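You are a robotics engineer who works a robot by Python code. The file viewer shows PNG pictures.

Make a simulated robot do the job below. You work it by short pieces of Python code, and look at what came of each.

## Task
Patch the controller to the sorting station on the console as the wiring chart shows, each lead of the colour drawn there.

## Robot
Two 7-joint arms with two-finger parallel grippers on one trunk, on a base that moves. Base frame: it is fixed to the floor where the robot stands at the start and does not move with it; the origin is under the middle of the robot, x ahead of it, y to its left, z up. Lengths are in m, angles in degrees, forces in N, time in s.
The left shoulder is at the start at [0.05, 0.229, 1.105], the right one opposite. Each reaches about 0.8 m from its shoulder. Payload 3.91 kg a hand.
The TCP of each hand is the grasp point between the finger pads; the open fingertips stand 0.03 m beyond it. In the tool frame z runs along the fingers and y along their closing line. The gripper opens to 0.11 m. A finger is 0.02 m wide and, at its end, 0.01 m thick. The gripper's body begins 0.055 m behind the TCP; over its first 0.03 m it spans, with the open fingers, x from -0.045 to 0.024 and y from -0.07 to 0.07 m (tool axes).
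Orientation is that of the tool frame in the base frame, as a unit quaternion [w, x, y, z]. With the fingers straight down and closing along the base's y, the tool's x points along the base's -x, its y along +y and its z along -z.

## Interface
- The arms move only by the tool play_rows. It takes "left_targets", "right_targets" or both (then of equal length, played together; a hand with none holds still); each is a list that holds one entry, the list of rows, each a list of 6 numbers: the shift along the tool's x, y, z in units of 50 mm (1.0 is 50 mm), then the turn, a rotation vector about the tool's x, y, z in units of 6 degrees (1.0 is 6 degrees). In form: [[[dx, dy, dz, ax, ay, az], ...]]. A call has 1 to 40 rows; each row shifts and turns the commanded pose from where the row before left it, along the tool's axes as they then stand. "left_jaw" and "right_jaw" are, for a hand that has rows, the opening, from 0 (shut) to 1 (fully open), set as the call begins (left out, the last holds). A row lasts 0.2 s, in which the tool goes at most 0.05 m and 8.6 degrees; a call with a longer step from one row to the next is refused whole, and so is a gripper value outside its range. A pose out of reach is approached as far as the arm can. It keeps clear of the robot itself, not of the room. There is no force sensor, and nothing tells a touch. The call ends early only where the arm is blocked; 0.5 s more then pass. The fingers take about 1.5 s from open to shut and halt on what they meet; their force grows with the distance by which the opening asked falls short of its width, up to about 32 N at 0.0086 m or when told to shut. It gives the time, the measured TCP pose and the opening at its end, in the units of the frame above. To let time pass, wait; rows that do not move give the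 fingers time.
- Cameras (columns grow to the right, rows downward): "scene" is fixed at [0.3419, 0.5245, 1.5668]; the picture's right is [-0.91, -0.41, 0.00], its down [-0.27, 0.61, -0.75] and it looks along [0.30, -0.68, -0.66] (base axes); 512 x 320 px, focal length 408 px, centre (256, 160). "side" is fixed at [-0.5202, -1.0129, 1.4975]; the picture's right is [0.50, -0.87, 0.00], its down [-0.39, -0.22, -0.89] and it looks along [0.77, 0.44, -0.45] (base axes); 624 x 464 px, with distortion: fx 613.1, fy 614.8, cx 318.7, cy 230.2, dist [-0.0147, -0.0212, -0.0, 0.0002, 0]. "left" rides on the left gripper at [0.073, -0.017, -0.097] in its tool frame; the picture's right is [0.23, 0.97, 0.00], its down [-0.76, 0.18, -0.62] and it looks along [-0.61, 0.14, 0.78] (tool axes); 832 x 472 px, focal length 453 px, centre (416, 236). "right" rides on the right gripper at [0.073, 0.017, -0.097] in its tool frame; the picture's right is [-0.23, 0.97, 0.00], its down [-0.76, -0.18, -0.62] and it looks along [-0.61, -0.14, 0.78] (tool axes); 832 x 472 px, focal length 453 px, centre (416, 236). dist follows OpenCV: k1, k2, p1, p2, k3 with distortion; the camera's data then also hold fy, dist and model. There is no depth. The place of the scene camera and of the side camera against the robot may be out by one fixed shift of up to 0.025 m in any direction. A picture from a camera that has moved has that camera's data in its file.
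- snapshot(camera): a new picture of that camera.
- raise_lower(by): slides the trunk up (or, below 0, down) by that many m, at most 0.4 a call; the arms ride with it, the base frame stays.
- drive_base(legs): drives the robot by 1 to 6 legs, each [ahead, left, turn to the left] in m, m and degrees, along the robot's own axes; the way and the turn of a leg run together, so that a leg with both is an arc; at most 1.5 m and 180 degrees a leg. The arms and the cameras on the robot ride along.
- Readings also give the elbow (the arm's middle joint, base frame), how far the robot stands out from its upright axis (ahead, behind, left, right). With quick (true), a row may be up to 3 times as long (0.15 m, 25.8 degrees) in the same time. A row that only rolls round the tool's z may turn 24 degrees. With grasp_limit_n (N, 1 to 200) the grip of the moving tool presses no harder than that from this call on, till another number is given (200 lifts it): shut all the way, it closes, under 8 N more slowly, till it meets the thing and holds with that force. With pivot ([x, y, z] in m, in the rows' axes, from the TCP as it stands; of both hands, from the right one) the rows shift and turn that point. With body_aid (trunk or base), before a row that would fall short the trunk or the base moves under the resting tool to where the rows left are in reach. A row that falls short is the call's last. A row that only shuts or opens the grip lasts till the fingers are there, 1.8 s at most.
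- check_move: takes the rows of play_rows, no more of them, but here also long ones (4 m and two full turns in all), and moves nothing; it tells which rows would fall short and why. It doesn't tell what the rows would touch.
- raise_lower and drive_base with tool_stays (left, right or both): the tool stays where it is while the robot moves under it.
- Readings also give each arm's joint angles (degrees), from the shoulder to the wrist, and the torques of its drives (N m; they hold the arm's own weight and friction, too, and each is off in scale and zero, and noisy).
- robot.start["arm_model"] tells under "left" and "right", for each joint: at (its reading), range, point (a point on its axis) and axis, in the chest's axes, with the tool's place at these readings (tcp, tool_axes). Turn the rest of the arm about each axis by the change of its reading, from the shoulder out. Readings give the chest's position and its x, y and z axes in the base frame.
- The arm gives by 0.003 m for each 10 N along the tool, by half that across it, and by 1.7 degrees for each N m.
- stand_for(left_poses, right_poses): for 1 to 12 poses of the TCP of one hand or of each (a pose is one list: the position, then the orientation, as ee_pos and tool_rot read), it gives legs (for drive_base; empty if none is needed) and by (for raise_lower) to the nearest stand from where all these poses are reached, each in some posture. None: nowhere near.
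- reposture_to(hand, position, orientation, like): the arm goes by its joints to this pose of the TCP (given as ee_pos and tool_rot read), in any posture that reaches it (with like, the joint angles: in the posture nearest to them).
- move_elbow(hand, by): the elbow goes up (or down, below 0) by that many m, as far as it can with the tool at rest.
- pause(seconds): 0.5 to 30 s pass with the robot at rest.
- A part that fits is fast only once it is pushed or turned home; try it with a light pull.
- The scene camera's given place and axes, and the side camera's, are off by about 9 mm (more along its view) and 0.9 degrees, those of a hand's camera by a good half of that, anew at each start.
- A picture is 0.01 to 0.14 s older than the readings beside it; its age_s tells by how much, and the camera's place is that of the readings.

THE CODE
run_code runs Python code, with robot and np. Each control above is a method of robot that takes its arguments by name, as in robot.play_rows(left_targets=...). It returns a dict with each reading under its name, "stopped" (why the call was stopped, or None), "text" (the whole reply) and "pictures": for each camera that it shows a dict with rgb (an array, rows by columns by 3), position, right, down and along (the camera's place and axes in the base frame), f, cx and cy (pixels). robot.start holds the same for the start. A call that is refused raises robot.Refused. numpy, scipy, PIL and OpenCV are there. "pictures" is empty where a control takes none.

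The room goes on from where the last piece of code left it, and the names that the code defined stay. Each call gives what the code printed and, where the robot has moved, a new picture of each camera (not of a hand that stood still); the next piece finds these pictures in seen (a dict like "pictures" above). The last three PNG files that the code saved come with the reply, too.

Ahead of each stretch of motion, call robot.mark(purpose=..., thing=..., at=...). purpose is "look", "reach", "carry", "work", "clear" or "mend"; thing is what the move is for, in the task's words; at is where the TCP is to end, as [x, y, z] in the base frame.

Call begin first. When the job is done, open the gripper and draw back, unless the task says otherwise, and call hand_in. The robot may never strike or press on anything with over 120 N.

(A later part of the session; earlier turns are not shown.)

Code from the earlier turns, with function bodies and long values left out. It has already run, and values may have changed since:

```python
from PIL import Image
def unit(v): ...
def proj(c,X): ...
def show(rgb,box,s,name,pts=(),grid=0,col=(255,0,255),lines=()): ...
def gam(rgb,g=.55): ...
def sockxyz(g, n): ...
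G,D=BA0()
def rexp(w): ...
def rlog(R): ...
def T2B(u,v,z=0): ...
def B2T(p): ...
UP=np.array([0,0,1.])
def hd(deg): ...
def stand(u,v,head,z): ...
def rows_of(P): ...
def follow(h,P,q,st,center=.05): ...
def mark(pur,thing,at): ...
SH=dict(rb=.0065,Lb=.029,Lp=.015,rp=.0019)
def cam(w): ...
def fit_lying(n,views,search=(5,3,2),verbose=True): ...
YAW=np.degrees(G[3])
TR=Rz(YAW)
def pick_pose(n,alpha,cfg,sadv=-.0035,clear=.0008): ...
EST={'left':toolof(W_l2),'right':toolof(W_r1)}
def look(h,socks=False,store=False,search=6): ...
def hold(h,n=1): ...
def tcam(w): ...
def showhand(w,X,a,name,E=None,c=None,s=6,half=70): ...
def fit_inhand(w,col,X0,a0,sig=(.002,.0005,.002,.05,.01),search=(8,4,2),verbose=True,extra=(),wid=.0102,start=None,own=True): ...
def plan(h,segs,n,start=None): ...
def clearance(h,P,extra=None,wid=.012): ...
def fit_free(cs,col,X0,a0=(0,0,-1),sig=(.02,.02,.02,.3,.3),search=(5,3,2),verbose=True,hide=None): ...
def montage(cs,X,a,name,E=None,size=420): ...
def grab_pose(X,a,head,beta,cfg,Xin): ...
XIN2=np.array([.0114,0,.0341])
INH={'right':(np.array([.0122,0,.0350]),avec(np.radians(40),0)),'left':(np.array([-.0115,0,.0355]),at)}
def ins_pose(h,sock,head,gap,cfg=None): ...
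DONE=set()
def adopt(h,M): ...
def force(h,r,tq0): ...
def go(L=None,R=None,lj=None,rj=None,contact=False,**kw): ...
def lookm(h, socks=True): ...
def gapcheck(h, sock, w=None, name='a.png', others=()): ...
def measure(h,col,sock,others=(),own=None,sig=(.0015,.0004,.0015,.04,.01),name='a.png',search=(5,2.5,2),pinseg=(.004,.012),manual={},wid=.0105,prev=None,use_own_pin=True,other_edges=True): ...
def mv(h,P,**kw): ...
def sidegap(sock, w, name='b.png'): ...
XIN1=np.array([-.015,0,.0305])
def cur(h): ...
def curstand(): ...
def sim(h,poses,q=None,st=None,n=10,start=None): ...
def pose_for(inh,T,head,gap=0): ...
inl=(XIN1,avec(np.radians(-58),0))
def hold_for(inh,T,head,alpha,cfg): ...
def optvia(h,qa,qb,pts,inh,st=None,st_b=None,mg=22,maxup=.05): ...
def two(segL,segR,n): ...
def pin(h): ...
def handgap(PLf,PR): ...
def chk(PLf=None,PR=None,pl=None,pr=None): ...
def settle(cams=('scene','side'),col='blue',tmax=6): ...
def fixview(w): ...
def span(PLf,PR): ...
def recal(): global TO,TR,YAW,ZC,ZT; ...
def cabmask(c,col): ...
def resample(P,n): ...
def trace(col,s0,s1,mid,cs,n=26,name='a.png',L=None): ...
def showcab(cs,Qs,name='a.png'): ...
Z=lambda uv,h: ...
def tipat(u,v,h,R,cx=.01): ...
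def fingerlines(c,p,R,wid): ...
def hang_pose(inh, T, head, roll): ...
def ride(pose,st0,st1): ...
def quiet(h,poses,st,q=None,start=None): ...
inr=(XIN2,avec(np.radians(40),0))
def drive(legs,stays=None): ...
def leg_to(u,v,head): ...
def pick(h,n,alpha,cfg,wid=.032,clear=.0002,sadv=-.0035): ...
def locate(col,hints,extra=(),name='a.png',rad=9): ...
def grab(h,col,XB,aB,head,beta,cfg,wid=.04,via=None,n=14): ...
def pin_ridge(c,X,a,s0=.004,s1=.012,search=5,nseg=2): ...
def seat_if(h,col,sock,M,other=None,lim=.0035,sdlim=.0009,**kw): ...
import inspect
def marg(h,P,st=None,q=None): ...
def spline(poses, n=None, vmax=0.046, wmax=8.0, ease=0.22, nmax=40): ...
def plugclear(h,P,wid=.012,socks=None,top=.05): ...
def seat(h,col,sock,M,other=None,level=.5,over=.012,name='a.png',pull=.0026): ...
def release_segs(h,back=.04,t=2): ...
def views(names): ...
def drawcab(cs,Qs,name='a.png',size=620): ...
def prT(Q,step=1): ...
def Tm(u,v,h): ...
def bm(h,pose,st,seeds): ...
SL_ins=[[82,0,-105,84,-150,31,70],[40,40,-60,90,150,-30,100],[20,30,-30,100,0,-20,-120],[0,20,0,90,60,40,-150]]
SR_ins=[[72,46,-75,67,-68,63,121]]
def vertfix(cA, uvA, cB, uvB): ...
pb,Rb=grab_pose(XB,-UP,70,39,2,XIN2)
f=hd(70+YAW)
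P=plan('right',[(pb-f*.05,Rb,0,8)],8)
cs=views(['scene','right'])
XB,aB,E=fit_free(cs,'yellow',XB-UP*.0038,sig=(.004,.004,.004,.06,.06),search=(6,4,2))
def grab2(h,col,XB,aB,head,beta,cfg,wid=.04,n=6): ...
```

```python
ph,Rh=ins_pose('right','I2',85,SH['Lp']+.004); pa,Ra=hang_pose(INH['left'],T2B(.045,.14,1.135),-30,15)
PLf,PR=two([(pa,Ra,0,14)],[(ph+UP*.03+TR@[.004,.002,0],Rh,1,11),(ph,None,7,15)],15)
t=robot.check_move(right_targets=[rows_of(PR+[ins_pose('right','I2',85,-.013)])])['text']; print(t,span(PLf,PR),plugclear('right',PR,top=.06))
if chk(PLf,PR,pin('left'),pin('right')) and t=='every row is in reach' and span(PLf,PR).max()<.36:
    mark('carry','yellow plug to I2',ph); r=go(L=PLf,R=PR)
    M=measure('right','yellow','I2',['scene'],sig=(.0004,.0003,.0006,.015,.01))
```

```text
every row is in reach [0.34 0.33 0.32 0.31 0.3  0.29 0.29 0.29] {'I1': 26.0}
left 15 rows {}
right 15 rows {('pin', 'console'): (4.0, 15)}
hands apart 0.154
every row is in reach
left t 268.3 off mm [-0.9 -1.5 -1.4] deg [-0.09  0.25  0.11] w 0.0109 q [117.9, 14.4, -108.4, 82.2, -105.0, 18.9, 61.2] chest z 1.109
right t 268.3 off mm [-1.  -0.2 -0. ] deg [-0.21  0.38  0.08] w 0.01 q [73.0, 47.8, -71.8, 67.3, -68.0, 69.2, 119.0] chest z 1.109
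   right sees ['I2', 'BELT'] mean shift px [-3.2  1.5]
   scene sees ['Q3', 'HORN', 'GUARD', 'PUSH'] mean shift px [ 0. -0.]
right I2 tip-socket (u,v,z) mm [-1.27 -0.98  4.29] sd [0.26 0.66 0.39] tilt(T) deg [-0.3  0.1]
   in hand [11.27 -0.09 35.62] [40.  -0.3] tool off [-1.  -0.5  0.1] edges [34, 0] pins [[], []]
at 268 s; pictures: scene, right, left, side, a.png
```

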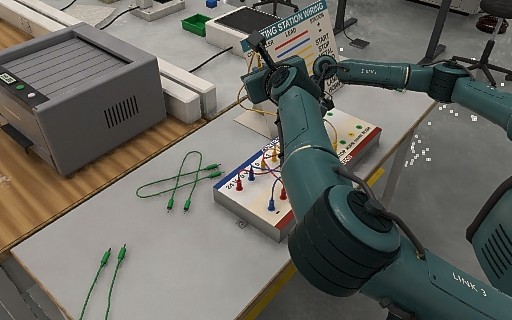

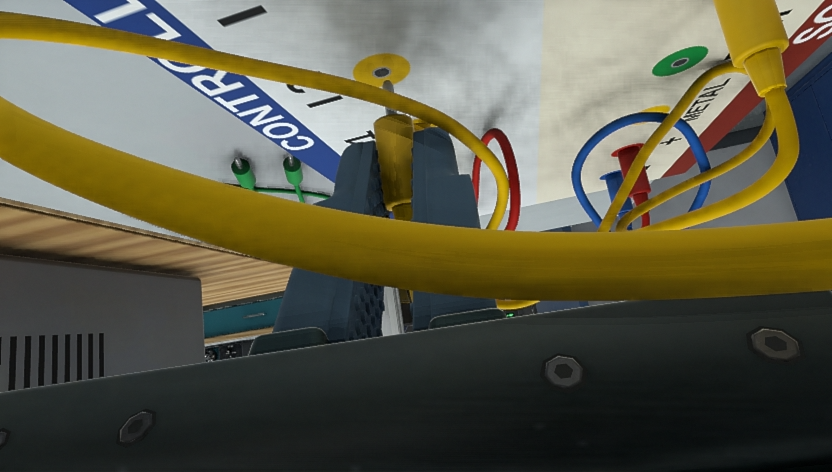

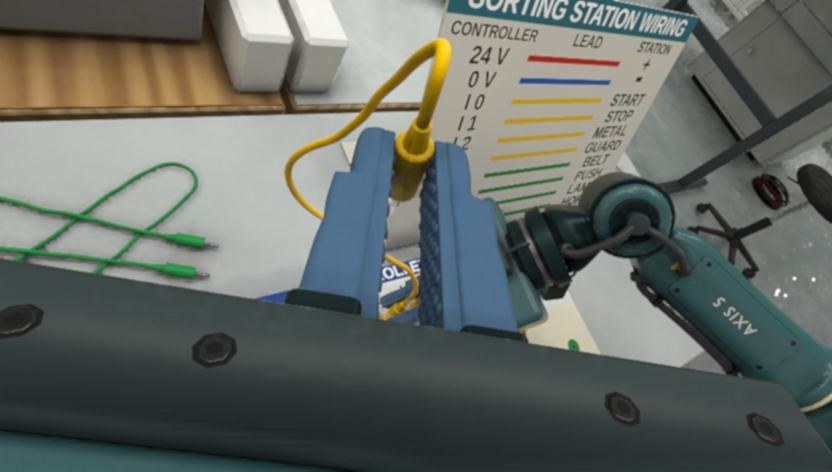

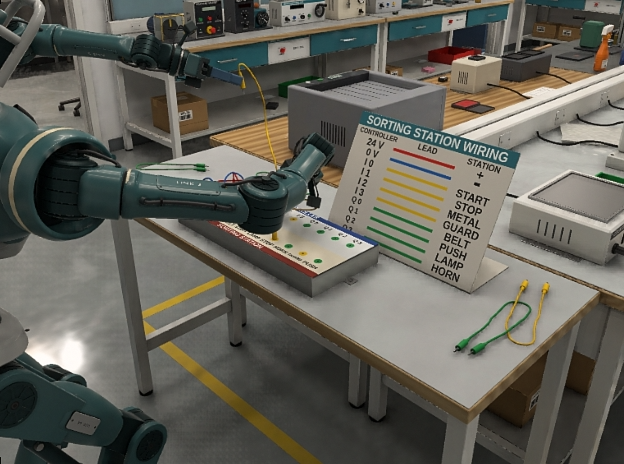

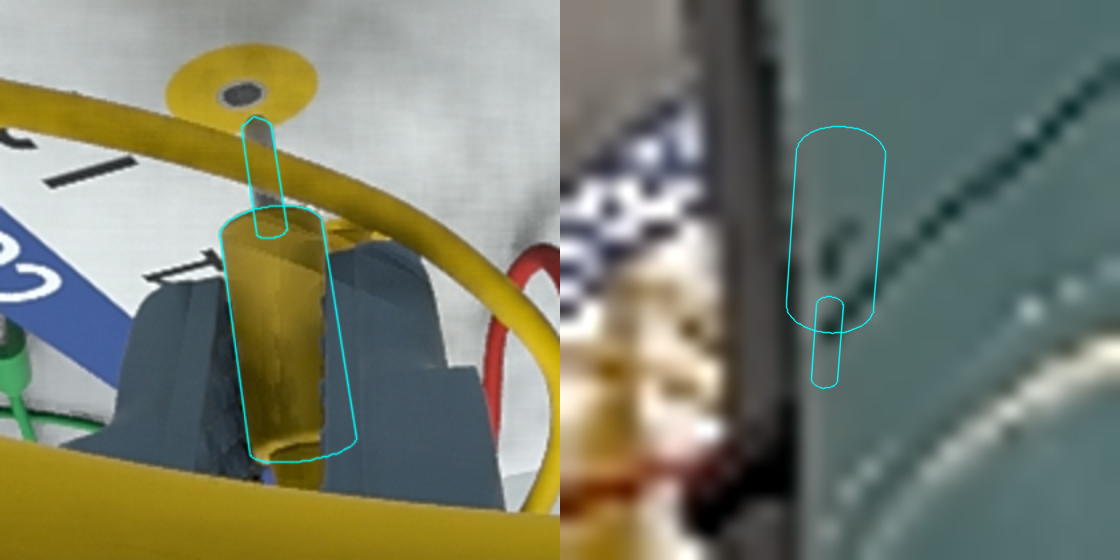

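```python
print(seat_if('right','yellow','I2',M))
```

```text
right t 269.6 off mm [1.8 2.2 0.9] deg [0.03 0.04 0.02] w 0.01 q [72.2, 47.1, -71.9, 66.4, -68.0, 68.3, 118.2] chest z 1.109
 in the mouth: lag mm 1.0 force [-1.9 -0.8 -1.2]
right t 270.9 off mm [ 0.7  1.3 10.9] deg [ 0.77 -0.59 -0.06] w 0.01 q [70.5, 46.9, -71.5, 65.6, -67.5, 66.9, 116.2] chest z 1.1083
 pressed: left to go mm -1.0 force [ -1.6  -2.  -15.1]
   right sees ['METAL', 'BELT'] mean shift px [-1.7  0.3]
right I2 gap mm -0.54 lateral [0.76 0.25] by ['METAL', 'BELT'] cost 6.8
right t 271.7 off mm [ 1.   1.7 -2.6] deg [ 0.09 -0.18 -0.15] w 0.01 q [71.1, 47.0, -71.8, 66.2, -68.1, 67.3, 117.3] chest z 1.108
 pulled to 1.8 : rise mm 0.3 force [-4.9 -2.9  4.5]
   right sees ['METAL', 'BELT'] mean shift px [-2.3  0. ]
right I2 gap mm -0.29 lateral [0.77 0.25] by ['METAL', 'BELT'] cost 7.0
True
at 272 s; pictures: scene, right, side, b.png
```

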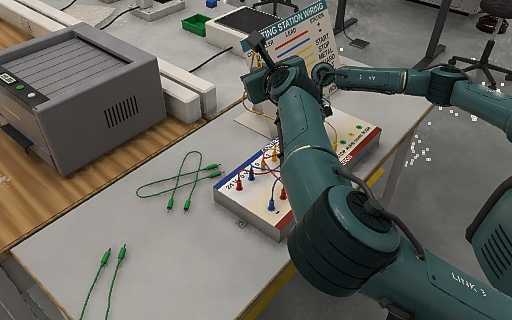

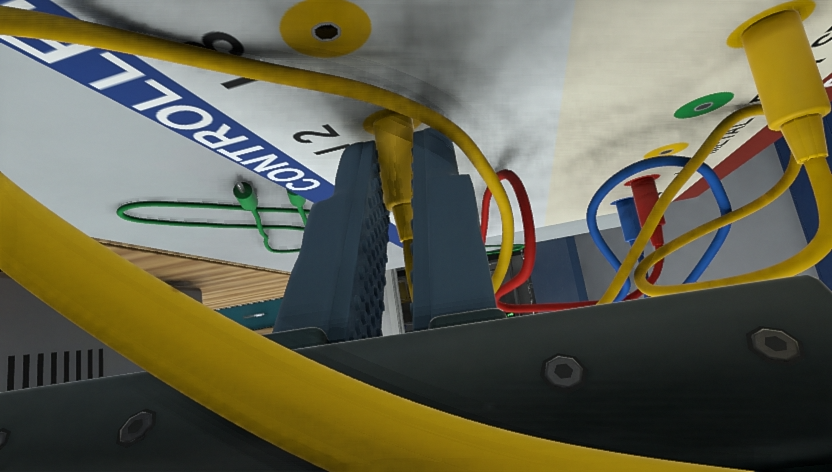

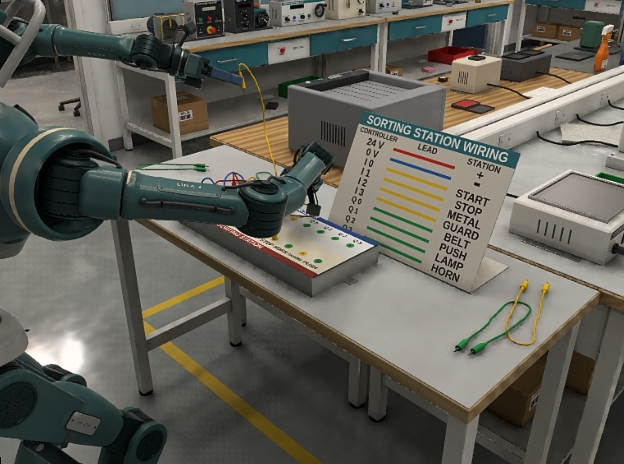

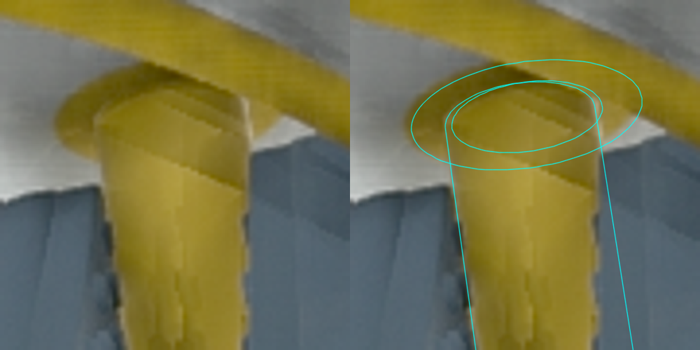

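```python
inh=INH['left']
P=spline([EST['left'],hang_pose(inh,T2B(.015,.15,1.02),-35,6),pose_for(inh,T2B(-.065,.148,.95),-40),pose_for(inh,T2B(-.086,.143,.877),-42)],n=19)
ext=P+[ins_pose('left','METAL',-42,.0185),ins_pose('left','METAL',-42,-.013)]
t=robot.check_move(left_targets=[rows_of(ext)])['text']; print(t,span(P,[EST['right']]*len(P)),plugclear('left',P,top=.06),plugclear('left',[ins_pose('left','METAL',-42,0)],top=.05))
if chk(P,None,pin('left')) and t=='every row is in reach':
    mark('carry','yellow plug to METAL',ext[-2][0]); r=mv('left',P)
    show(gam(look('scene')['c']['rgb'],.8),(200,90,360,230),7,'a.png'); Image.fromarray(gam(look('right')['c']['rgb'],.8)).save('b.png')
```

```text
every row is in reach [0.31 0.3  0.27 0.24 0.21 0.2  0.2  0.19 0.19 0.18] {'+': 17.4} {'-': 20.9, '+': 6.5}
left 19 rows {}
hands apart 0.127
every row is in reach
left t 276.6 off mm [-0.5  0.7  0.5] deg [-0.14 -0.16 -0.  ] w 0.0109 q [78.4, 28.1, -98.1, 110.2, -156.9, 33.2, 62.6] chest z 1.1074
at 277 s; pictures: scene, left, side, a.png, b.png
```

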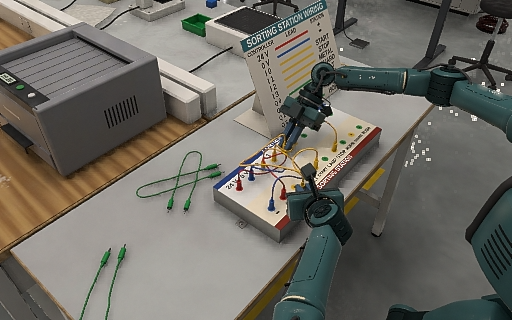

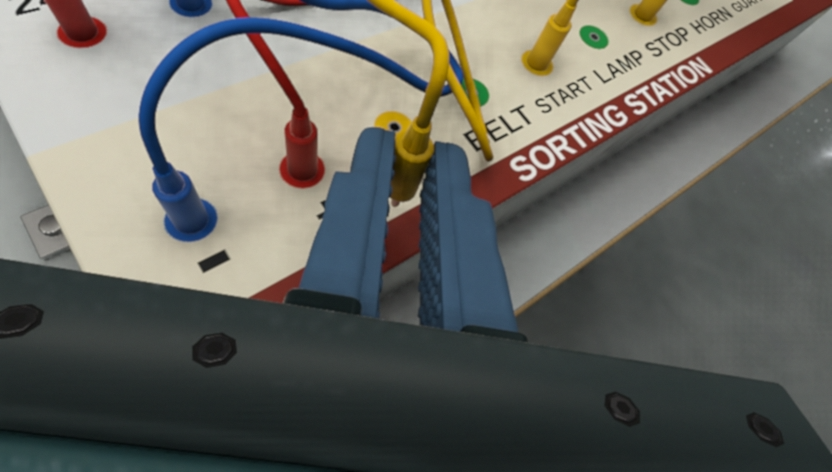

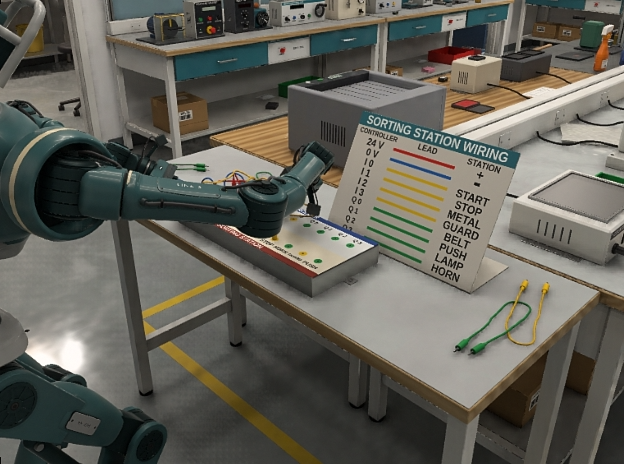

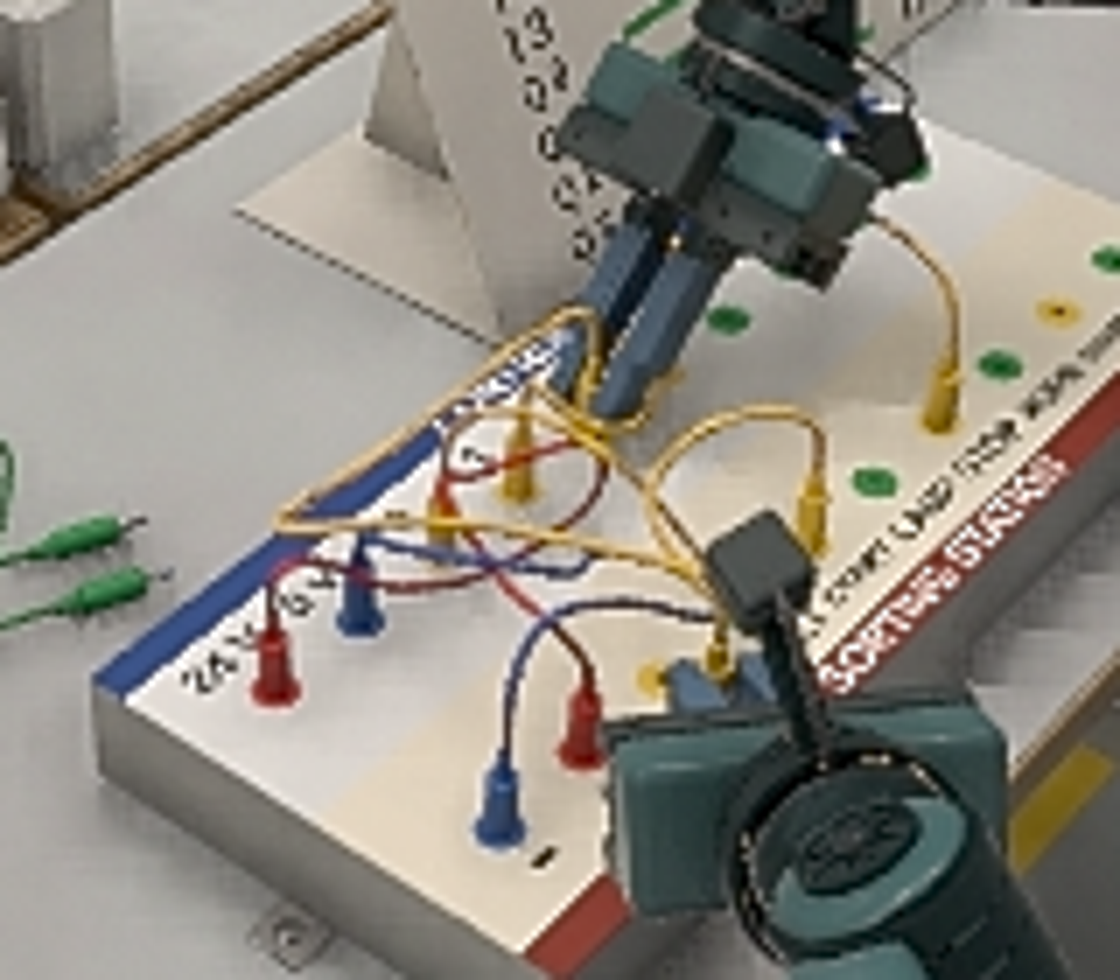

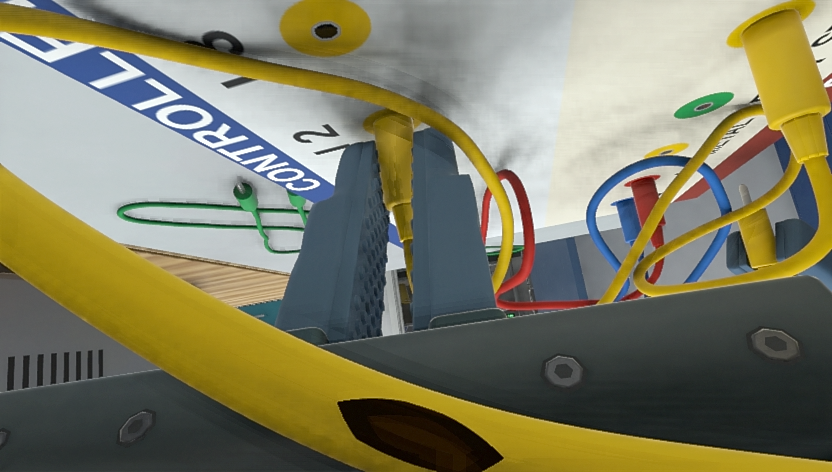

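```python
M=measure('left','yellow','METAL',['right'],sig=(.0008,.0003,.0008,.015,.01),name='b.png',pinseg=(.006,.012))
if np.linalg.norm(M['inh'][0]-INH['left'][0])<.002:
    adopt('left',M); ph,Rh=ins_pose('left','METAL',-42,SH['Lp']+.004)
    P=plan('left',[(np.r_[EST['left'][0][:2],ph[2]],Rh,0,4),(ph,None,0,9)],9)
    if chk(P,None,pin('left')):
        r=mv('left',P); M=measure('left','yellow','METAL',['right'],sig=(.0005,.0003,.0005,.012,.01),pinseg=(.008,.013))
```

```text
left sees ['LAMP'] mean shift px [-1.4  0.8]
   right sees ['METAL', 'BELT'] mean shift px [4.9 3.3]
left METAL tip-socket (u,v,z) mm [-36.97  27.08  12.66] sd [0.41 0.62 0.29] tilt(T) deg [-0.4 -0.4]
   in hand [-14.47  -0.3   38.91] [-62.5  -0.2] tool off [-0.9 -0.7  0.2] edges [28, 69] pins [[], [(32, 0.99, -1.55)]]
left 9 rows {('pin', 'console'): (4.0, 4)}
hands apart 0.108
every row is in reach
left t 278.7 off mm [0.4 2.1 1.2] deg [-0.23 -0.2   0.13] w 0.0109 q [76.1, 20.5, -96.1, 99.0, -153.8, 30.7, 57.5] chest z 1.1109
   left sees ['LAMP', 'HORN', 'GUARD'] mean shift px [0.2 1.8]
   right sees ['METAL', 'BELT'] mean shift px [4.9 3.4]
left METAL tip-socket (u,v,z) mm [ 0.9  -1.28  2.52] sd [0.19 0.43 0.2 ] tilt(T) deg [-0.2 -0.2]
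   in hand [-14.59  -0.37  39.04] [-62.8  -0.1] tool off [ 0.5 -1.3 -1.5] edges [20, 43] pins [[], [(29, 0.78, -0.01)]]
at 279 s; pictures: scene, left, side, b.png, a.png
```

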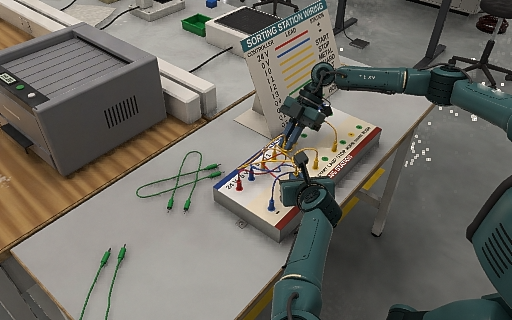

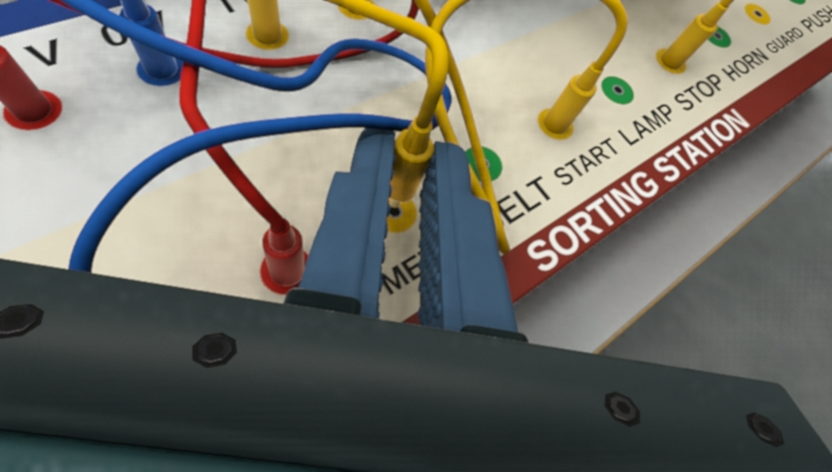

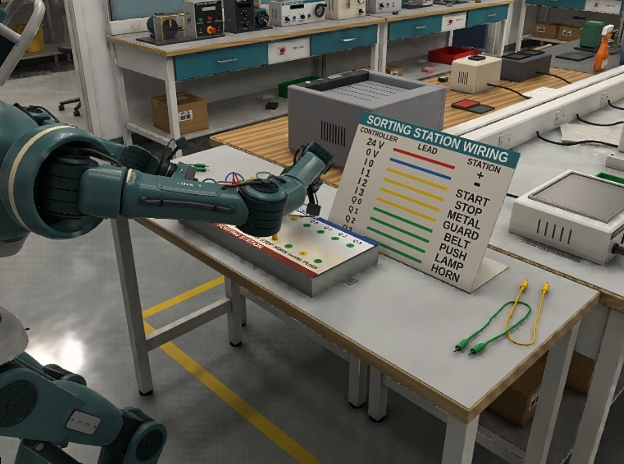

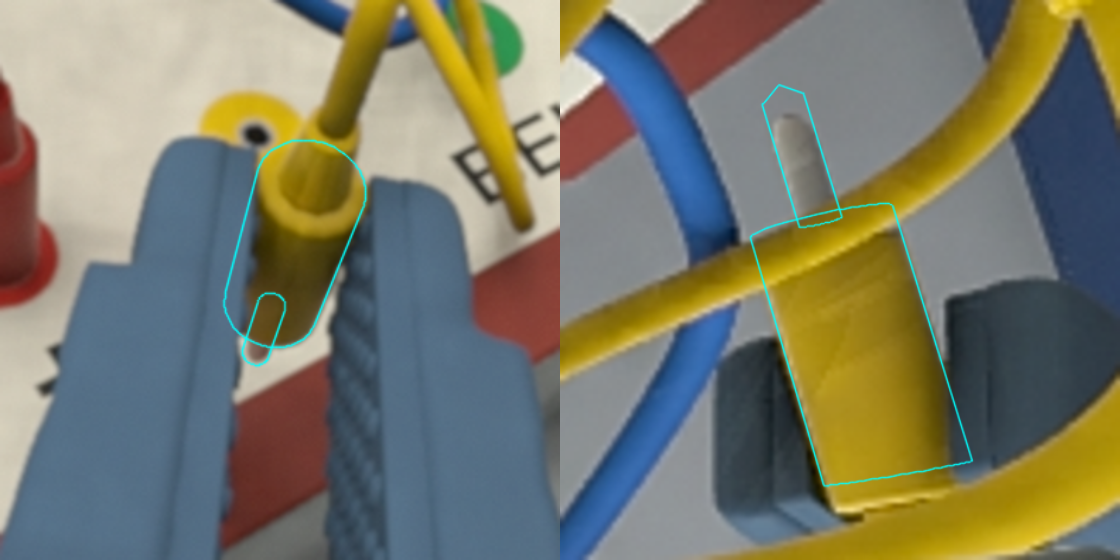

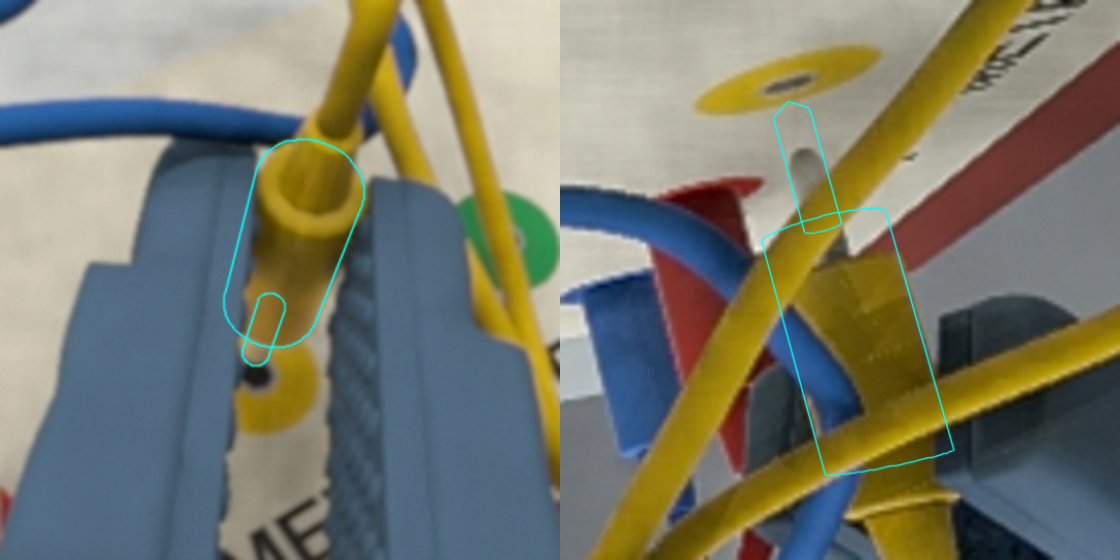

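```python
wl,wr=M['ws']; cl,cr=M['cs']; S_=sockxyz(G,'METAL'); a_=proj(cr,S_); b_=proj(cl,S_); print(a_,b_)
i1=show(gam(cr['rgb'],.7),(a_[0]-35,a_[1]-15,a_[0]+55,a_[1]+105),8,None,grid=10,pts=[a_]); i2=show(gam(cl['rgb'],.7),(b_[0]-35,b_[1]-90,b_[0]+55,b_[1]+30),8,None,grid=10,pts=[b_])
Image.fromarray(np.hstack([i1,i2])).save('a.png'); print(wr['socks'],wl['socks'])
```

```text
[666.1718 151.8307] [391.2265 212.2738]
{'METAL': (array([665.995 , 151.8853]), np.float64(0.009280438268637389), np.float64(1.0)), 'BELT': (array([703.0564, 106.1561]), np.float64(0.009368627411693883), np.float64(1.0))} {'LAMP': (array([617.6591,  90.1979]), np.float64(0.008741913416024748), np.float64(1.0)), 'HORN': (array([717.424 ,  36.0681]), np.float64(0.00865893688259554), np.float64(0.5833333333333334)), 'GUARD': (array([757.7212,  13.9547]), np.float64(0.008560459277430878), np.float64(1.0))}
at 279 s; pictures: a.png
```

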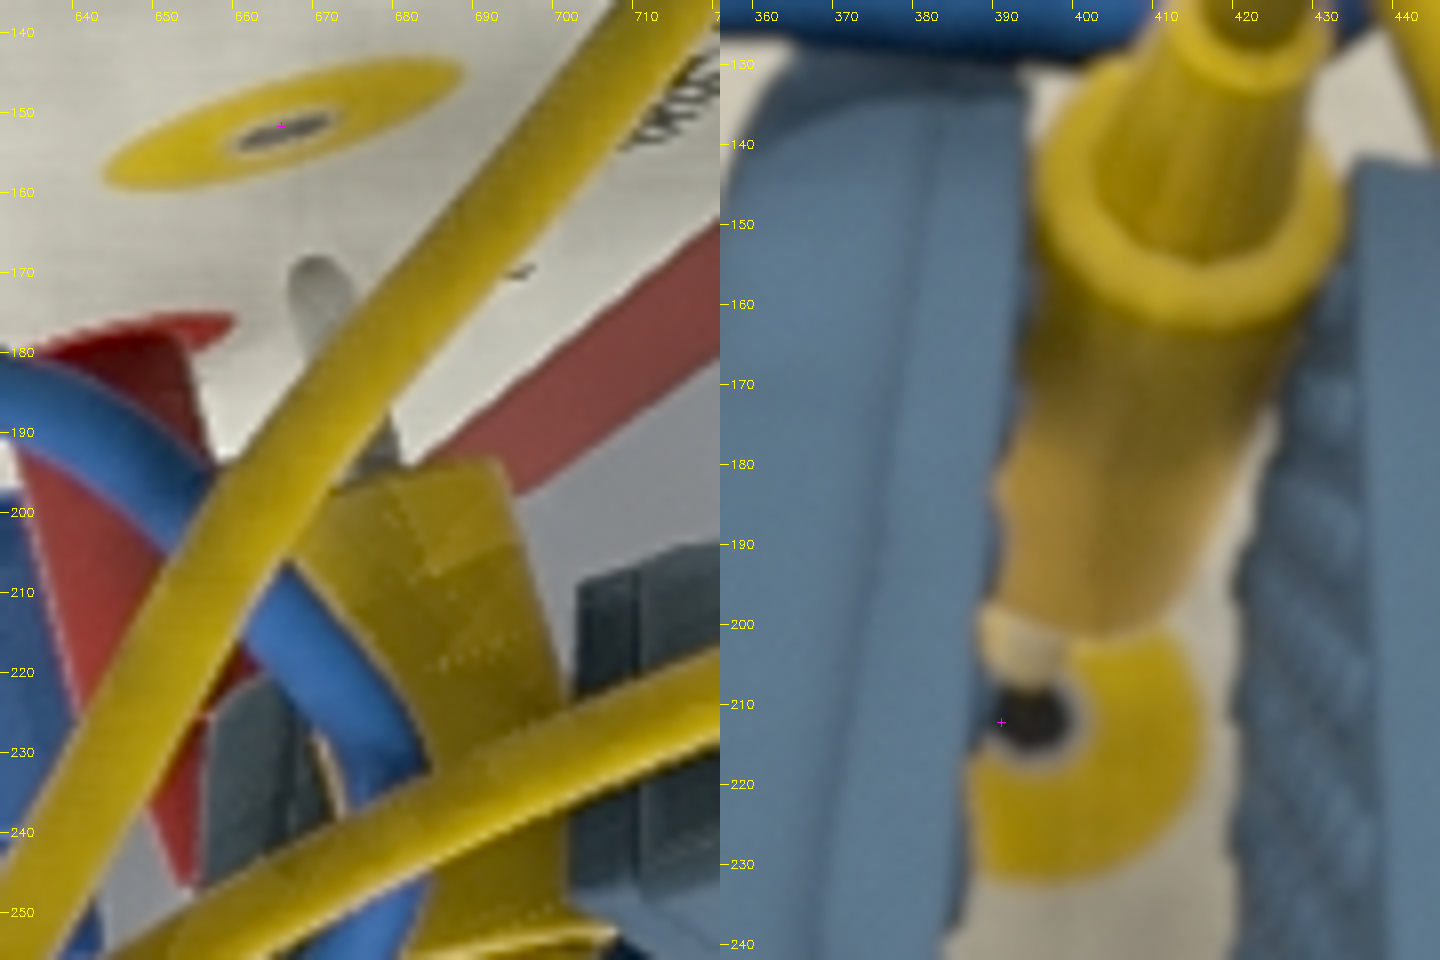

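```python
MSRC=inspect.getsource(measure)
MSRC=MSRC.replace("other_edges=True):","other_edges=True,mpts={}):").replace("            if w['k'] in manual:","            for s_,uv_ in mpts.get(w['k'],()): r.append((proj(cs[i],X+a*s_)-np.array(uv_))/.5)\n            if w['k'] in manual:")
exec(MSRC)
wl['socks']['METAL']=(np.array([394.8,211.7]),.009,1.)
M=measure('left','yellow','METAL',[wr],own=wl,sig=(.0008,.0003,.0008,.012,.01),pinseg=(.011,.013),other_edges=False,mpts={'right':[(SH['Lp'],(670,167.8)),(0,(677.5,195.3))]})
```

```text
left METAL tip-socket (u,v,z) mm [-0.27  2.1   6.35] sd [0.16 0.33 0.18] tilt(T) deg [-0.5  0.4]
   in hand [-14.13  -0.56  37.73] [-63.2  -0.1] tool off [0.6 1.  1.5] edges [21, 0] pins [[], [(74, 1.19, -0.12), (92, 0.92, 0.08)]]
at 279 s; pictures: a.png
```

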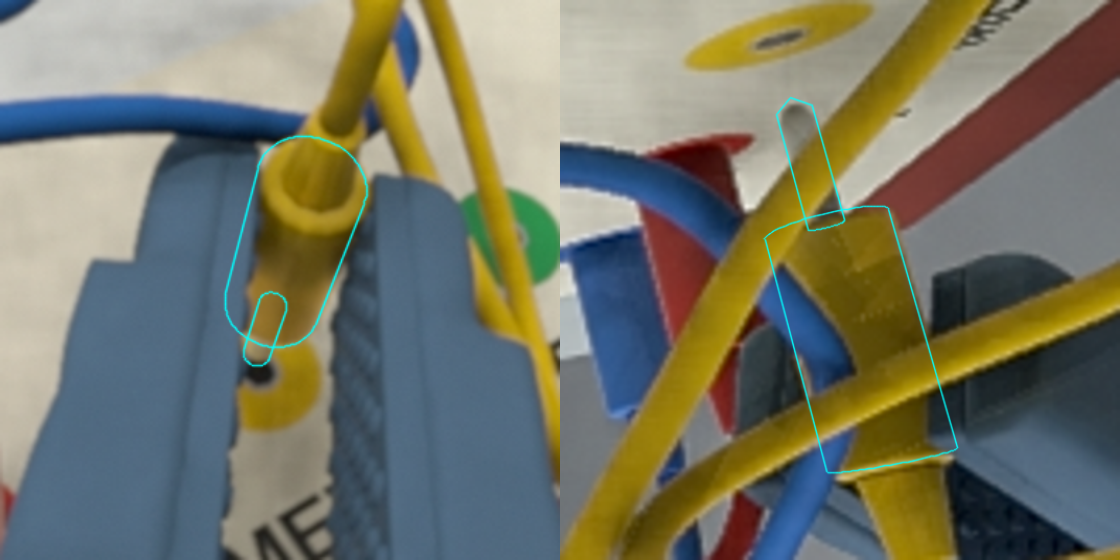

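```python
print(seat_if('left','yellow','METAL',M,'right'))
```

```text
left t 279.9 off mm [1.  0.3 0.6] deg [0.02 0.1  0.09] w 0.0109 q [74.3, 20.1, -95.7, 98.2, -155.4, 30.4, 57.4] chest z 1.1112
 in the mouth: lag mm 0.9 force [-2.3  2.   0.2]
left t 281.2 off mm [-0.3  1.  10.3] deg [-1.16 -0.87 -0.61] w 0.0109 q [68.9, 20.3, -92.1, 96.9, -157.5, 29.2, 53.3] chest z 1.111
 pressed: left to go mm -1.4 force [ -1.9  -0.6 -16.5]
   left sees ['BELT', 'LAMP', 'HORN'] mean shift px [-1.4  1.9]
left METAL gap mm -0.8 lateral [ 0.32 -0.12] by ['BELT', 'LAMP', 'HORN'] cost 2.4
left t 282.0 off mm [ 0.4  1.2 -2.2] deg [-0.    0.09 -0.39] w 0.0109 q [70.1, 20.1, -92.6, 97.1, -155.1, 30.2, 52.7] chest z 1.11
 pulled to 1.5 : rise mm 1.0 force [-3.   1.6  1.1]
   left sees ['BELT', 'LAMP'] mean shift px [-2.9  2.4]
left METAL gap mm -0.7 lateral [ 0.37 -0.09] by ['BELT', 'LAMP'] cost 2.6
   right sees ['BELT'] mean shift px [5.6 3.4]
True
at 282 s; pictures: scene, left, side, b.png
```

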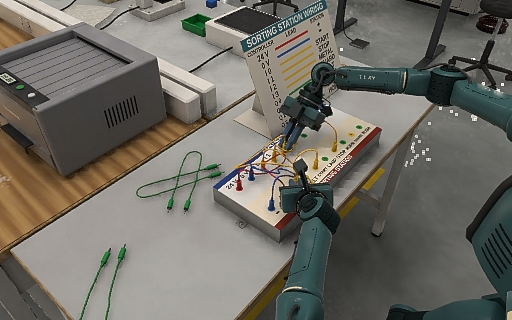

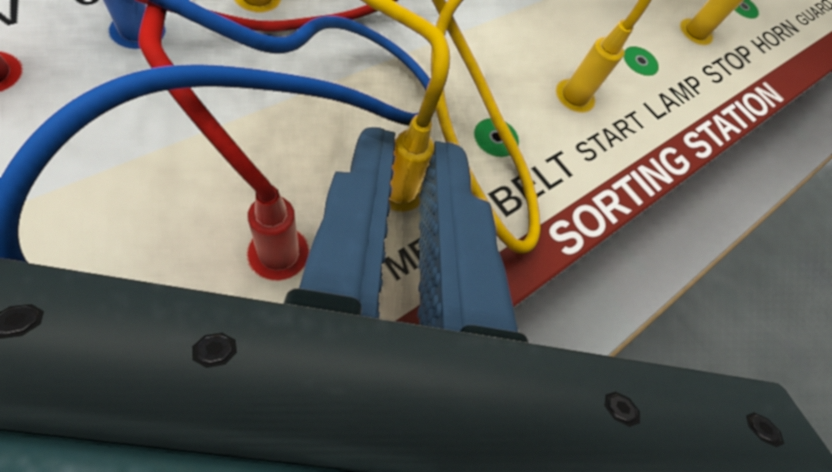

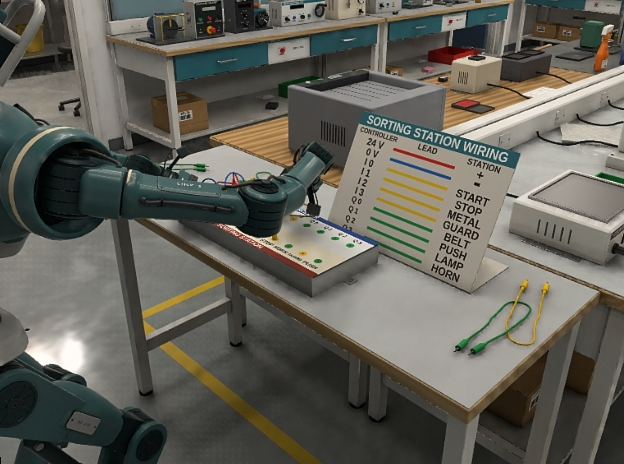

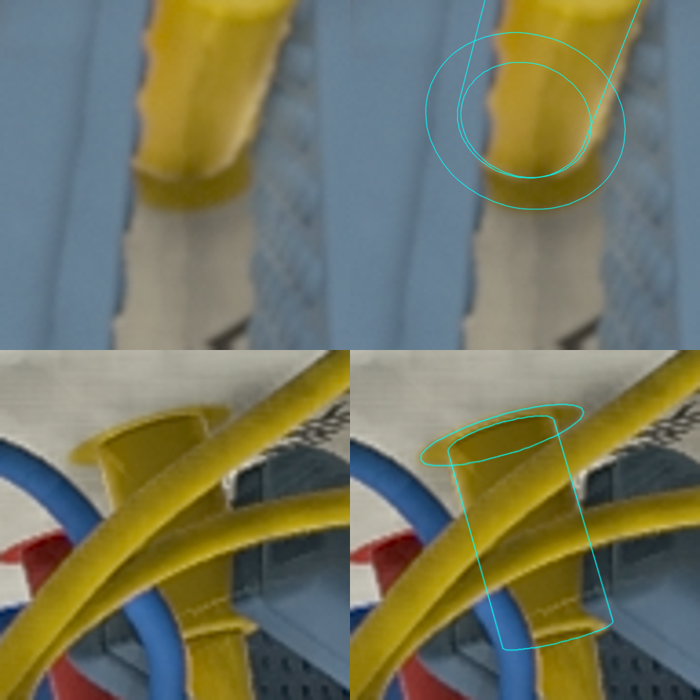

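```python
wsd=look('side'); wsc=look('scene')
for n in('YR2a','YR2b','GRa','GRb'): fit_lying(n,[wsd,wsc])
show(gam(wsd['c']['rgb'],.9),(440,270,570,365),11,'a.png')
SR_pick=[[33,80,-53,76,-147,48,82],[70,30,-80,50,-120,50,60]]
for u in(-.58,-.54,-.5):
  for v in(-.22,-.14,-.06):
    for hh in(-5,5,15):
        st=stand(u,v,hh,1.108)
        a=bm('right',pick_pose('YR2a',50,2),st,SR_pick); b=bm('left',pose_for(inl,'GUARD',-38,-.012),st,SL_ins[:1]); c=bm('right',pose_for(inr,'I3',84,-.012),st,SR_ins)
        if min(a[0],b[0],c[0])>0: print(u,v,hh,[(round(x[0]),np.degrees(x[1]).round().astype(int).tolist()) for x in(a,b,c)])
```

```text
YR2a [ 0.6471 -0.8549] -1.0 moved [0.7 0.7] [(19, 0.19), (0, 0)]
YR2b [ 0.6581 -0.8962] 2.1 moved [1.1 1.1] [(19, 0.16), (1, 1.08)]
GRa [ 0.36   -0.8012] 167.2 moved [0.9 0.7] [(24, 0.16), (0, 0)]
GRb [ 0.3649 -0.8273] 158.2 moved [0.9 0.8] [(26, 0.1), (1, 1.02)]
-0.58 -0.22 15 [(33, [67, 45, -73, 35, -82, 29, -23]), (22, [62, 25, -81, 98, -142, 37, 32]), (31, [78, 8, -81, 43, -77, 54, 136])]
-0.54 -0.22 5 [(37, [69, 36, -76, 39, -90, 28, -15]), (10, [49, 40, -70, 117, -154, 45, 39]), (18, [78, -5, -82, 39, -77, 54, 135])]
-0.54 -0.22 15 [(54, [67, 57, -82, 56, -94, 24, -1]), (16, [56, 28, -77, 108, -148, 42, 34]), (24, [77, 15, -85, 60, -82, 50, 148])]
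-0.54 -0.14 5 [(11, [70, 30, -62, 13, -73, 37, -51]), (2, [56, 27, -80, 111, -162, 51, 51]), (34, [77, 11, -83, 58, -78, 54, 138])]
-0.54 -0.14 15 [(41, [62, 57, -72, 43, -71, 29, -32]), (8, [59, 15, -83, 103, -156, 47, 45]), (25, [76, 29, -84, 73, -81, 51, 147])]
-0.5 -0.22 -5 [(38, [69, 26, -74, 40, -97, 30, -13]), (0, [29, 52, -56, 132, -164, 52, 44]), (6, [77, -17, -84, 36, -78, 55, 134])]
-0.5 -0.22 5 [(57, [64, 46, -73, 59, -107, 29, 4]), (6, [42, 42, -67, 125, -158, 50, 40]), (23, [77, 2, -86, 57, -83, 50, 149])]
-0.5 -0.22 15 [(55, [63, 65, -80, 71, -109, 23, 16]), (11, [50, 31, -74, 116, -153, 47, 35]), (12, [78, 19, -87, 73, -88, 47, 160])]
-0.5 -0.14 15 [(58, [60, 67, -77, 60, -78, 23, -19]), (3, [56, 18, -83, 111, -161, 52, 48]), (15, [76, 33, -86, 85, -87, 48, 157])]
at 282 s; pictures: a.png
```

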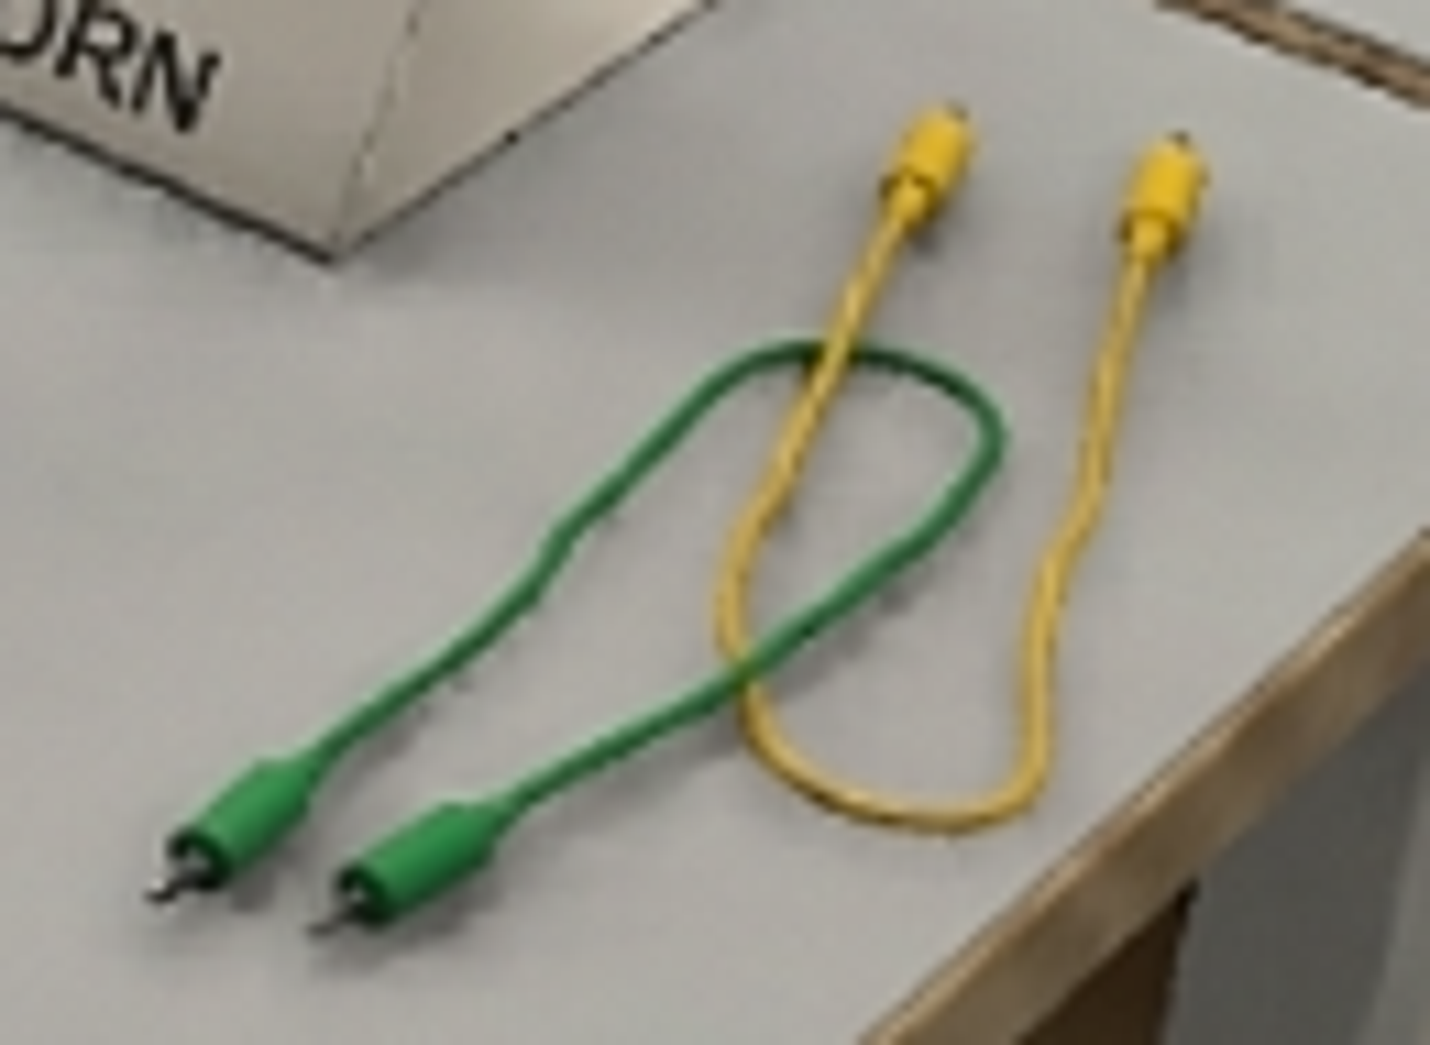

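```python
SR=(-.555,-.215,15); st=stand(*SR,curstand()[0][2])
pg,Rg=pick_pose('YR2b',50,2,clear=.0001); pre=pg-Rg[:,2]*.07
print(bm('right',(pg,Rg),st,SR_pick)[0],clearance('right',[(pre,Rg),(pg,Rg)],wid=.032))
stg=ride((T2B(.05,-.60,.98),Rg),st,curstand()); wl_=ride(pose_for(inl,T2B(-.16,-.07,.95),-40),st,curstand()); print(B2T(stg[0]),B2T(wl_[0]))
pr_,Rr_=EST['right']
PLf,PR=two(release_segs('left',.045)+[(wl_[0],wl_[1],5,14)],release_segs('right',.09)[:1]+[(pr_-Rr_[:,2]*.1,None,2,9),(T2B(.0,-.16,1.03),None,6,15),(None,stg[1],8,27),(stg[0],None,12,27)],27)
ok=chk(PLf,PR); print(marg('right',PR),plugclear('left',PLf[2:],wid=.02,top=.07,socks=DONE-{'METAL'}))
sts=[stand(*(np.array([-.587,.13,12.5])*(1-k)+np.array(SR)*k),1.108) for k in np.linspace(0,1,8)]
print(clearance('right',[ride(PR[-1],curstand(),s) for s in sts]),clearance('left',[ride(PLf[-1],curstand(),s) for s in sts]),leg_to(*SR))
Q,E=follow('right',PR,cur('right'),curstand(),center=.06); print(quiet('right',[(pre,Rg),(pg,Rg)],st,q=Q[-1],start=ride(PR[-1],curstand(),st)))
```

```text
16.959075312478376 {('finger', 'table'): (0.1, 1)}
[ 0.0032 -0.28    0.9797] [-0.1972  0.2705  0.9786]
left 39 rows {('finger', 'console'): (6.7, 2)}
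right 39 rows {('finger', 'console'): (4.8, 2)}
hands apart 0.105
every row is in reach
(0.0, [47, 48, 46, 41, 36, 32, 27, 26, 31, 40, 44, 43, 43, 44], [76, 96, -79, 100, -91, 37, 3]) {'-': 0.7, '+': 2.1}
{} {} [-0.0514, -0.3392, 2.55]
[([68, 64, -78, 56, -77, 30, -22], 0.0, 44), ([67, 41, -67, 19, -66, 36, -50], 0.0, 17)]
at 282 s; pictures: scene, side
```

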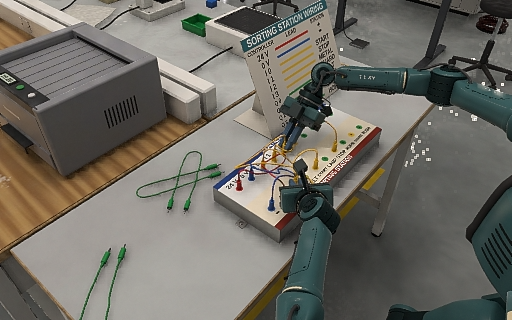

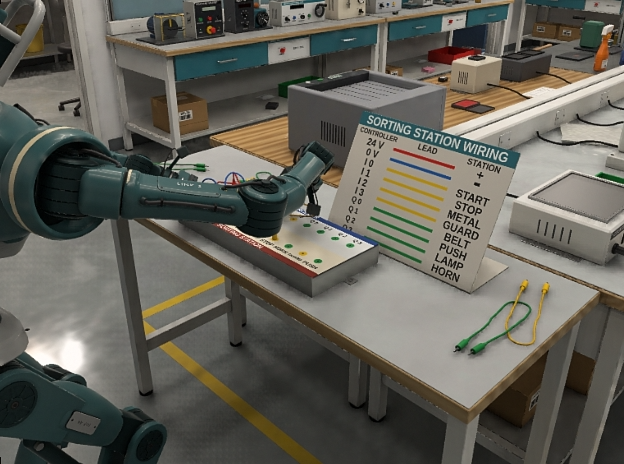

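```python
SR=(-.545,-.215,15); st=stand(*SR,curstand()[0][2])
Rgm=ride((pg,Rg),st,curstand())[1]; Rmid=rexp(rlog(Rgm@Rr_.T)*.6)@Rr_
stg=ride((T2B(.03,-.58,1.0),Rg),st,curstand()); wl_=ride(pose_for(inl,T2B(-.17,-.08,.95),-40),st,curstand())
pl_,Rl_=EST['left']
PLf,PR=two([(pl_-UP*.002,None,0,1),(pl_-Rl_[:,2]*.05+TR@[-.008,-.008,0],None,2,7),(T2B(-.175,.17,.95),None,4.5,12),(wl_[0],wl_[1],9,19)],
           [(pr_-UP*.002,None,0,1),(pr_-Rr_[:,2]*.1,None,2,9),(T2B(.01,-.16,1.03),None,6,14),(None,Rmid,7,23),(stg[0],None,11,23)],23)
ok=chk(PLf,PR); print(marg('right',PR),plugclear('left',PLf[2:],wid=.019,top=.05,socks=DONE-{'METAL'}))
sts=[stand(*(np.array([-.587,.13,12.5])*(1-k)+np.array(SR)*k),1.108) for k in np.linspace(0,1,8)]
c1=clearance('right',[ride(PR[-1],curstand(),s) for s in sts]); print(c1)
if ok and not c1:
    mark('clear','yellow lead I2-METAL',stg[0]); r=go(L=PLf,R=PR,lj=.019,rj=.021)
    show(gam(look('scene')['c']['rgb'],.8),(200,90,380,230),7,'a.png')
```

```text
left 24 rows {('finger', 'console'): (6.7, 2)}
right 24 rows {('finger', 'console'): (4.8, 1)}
hands apart 0.105
every row is in reach
(0.0, [47, 47, 42, 35, 27, 26, 32, 39, 42], [85, 88, -74, 95, -86, 73, 49]) {'-': 19.9, '+': 3.5}
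{}
left t 287.6 off mm [1.4 0.6 0.7] deg [ 0.34  0.   -0.17] w 0.0189 q [84.2, 55.9, -91.3, 138.4, -134.0, 40.2, 45.7] chest z 1.1102
right t 287.6 off mm [0.1 0.9 1.3] deg [ 0.15 -0.12  0.14] w 0.0211 q [78.1, 87.8, -67.1, 94.6, -85.6, 73.5, 49.3] chest z 1.1102
at 288 s; pictures: scene, right, left, side, a.png
```

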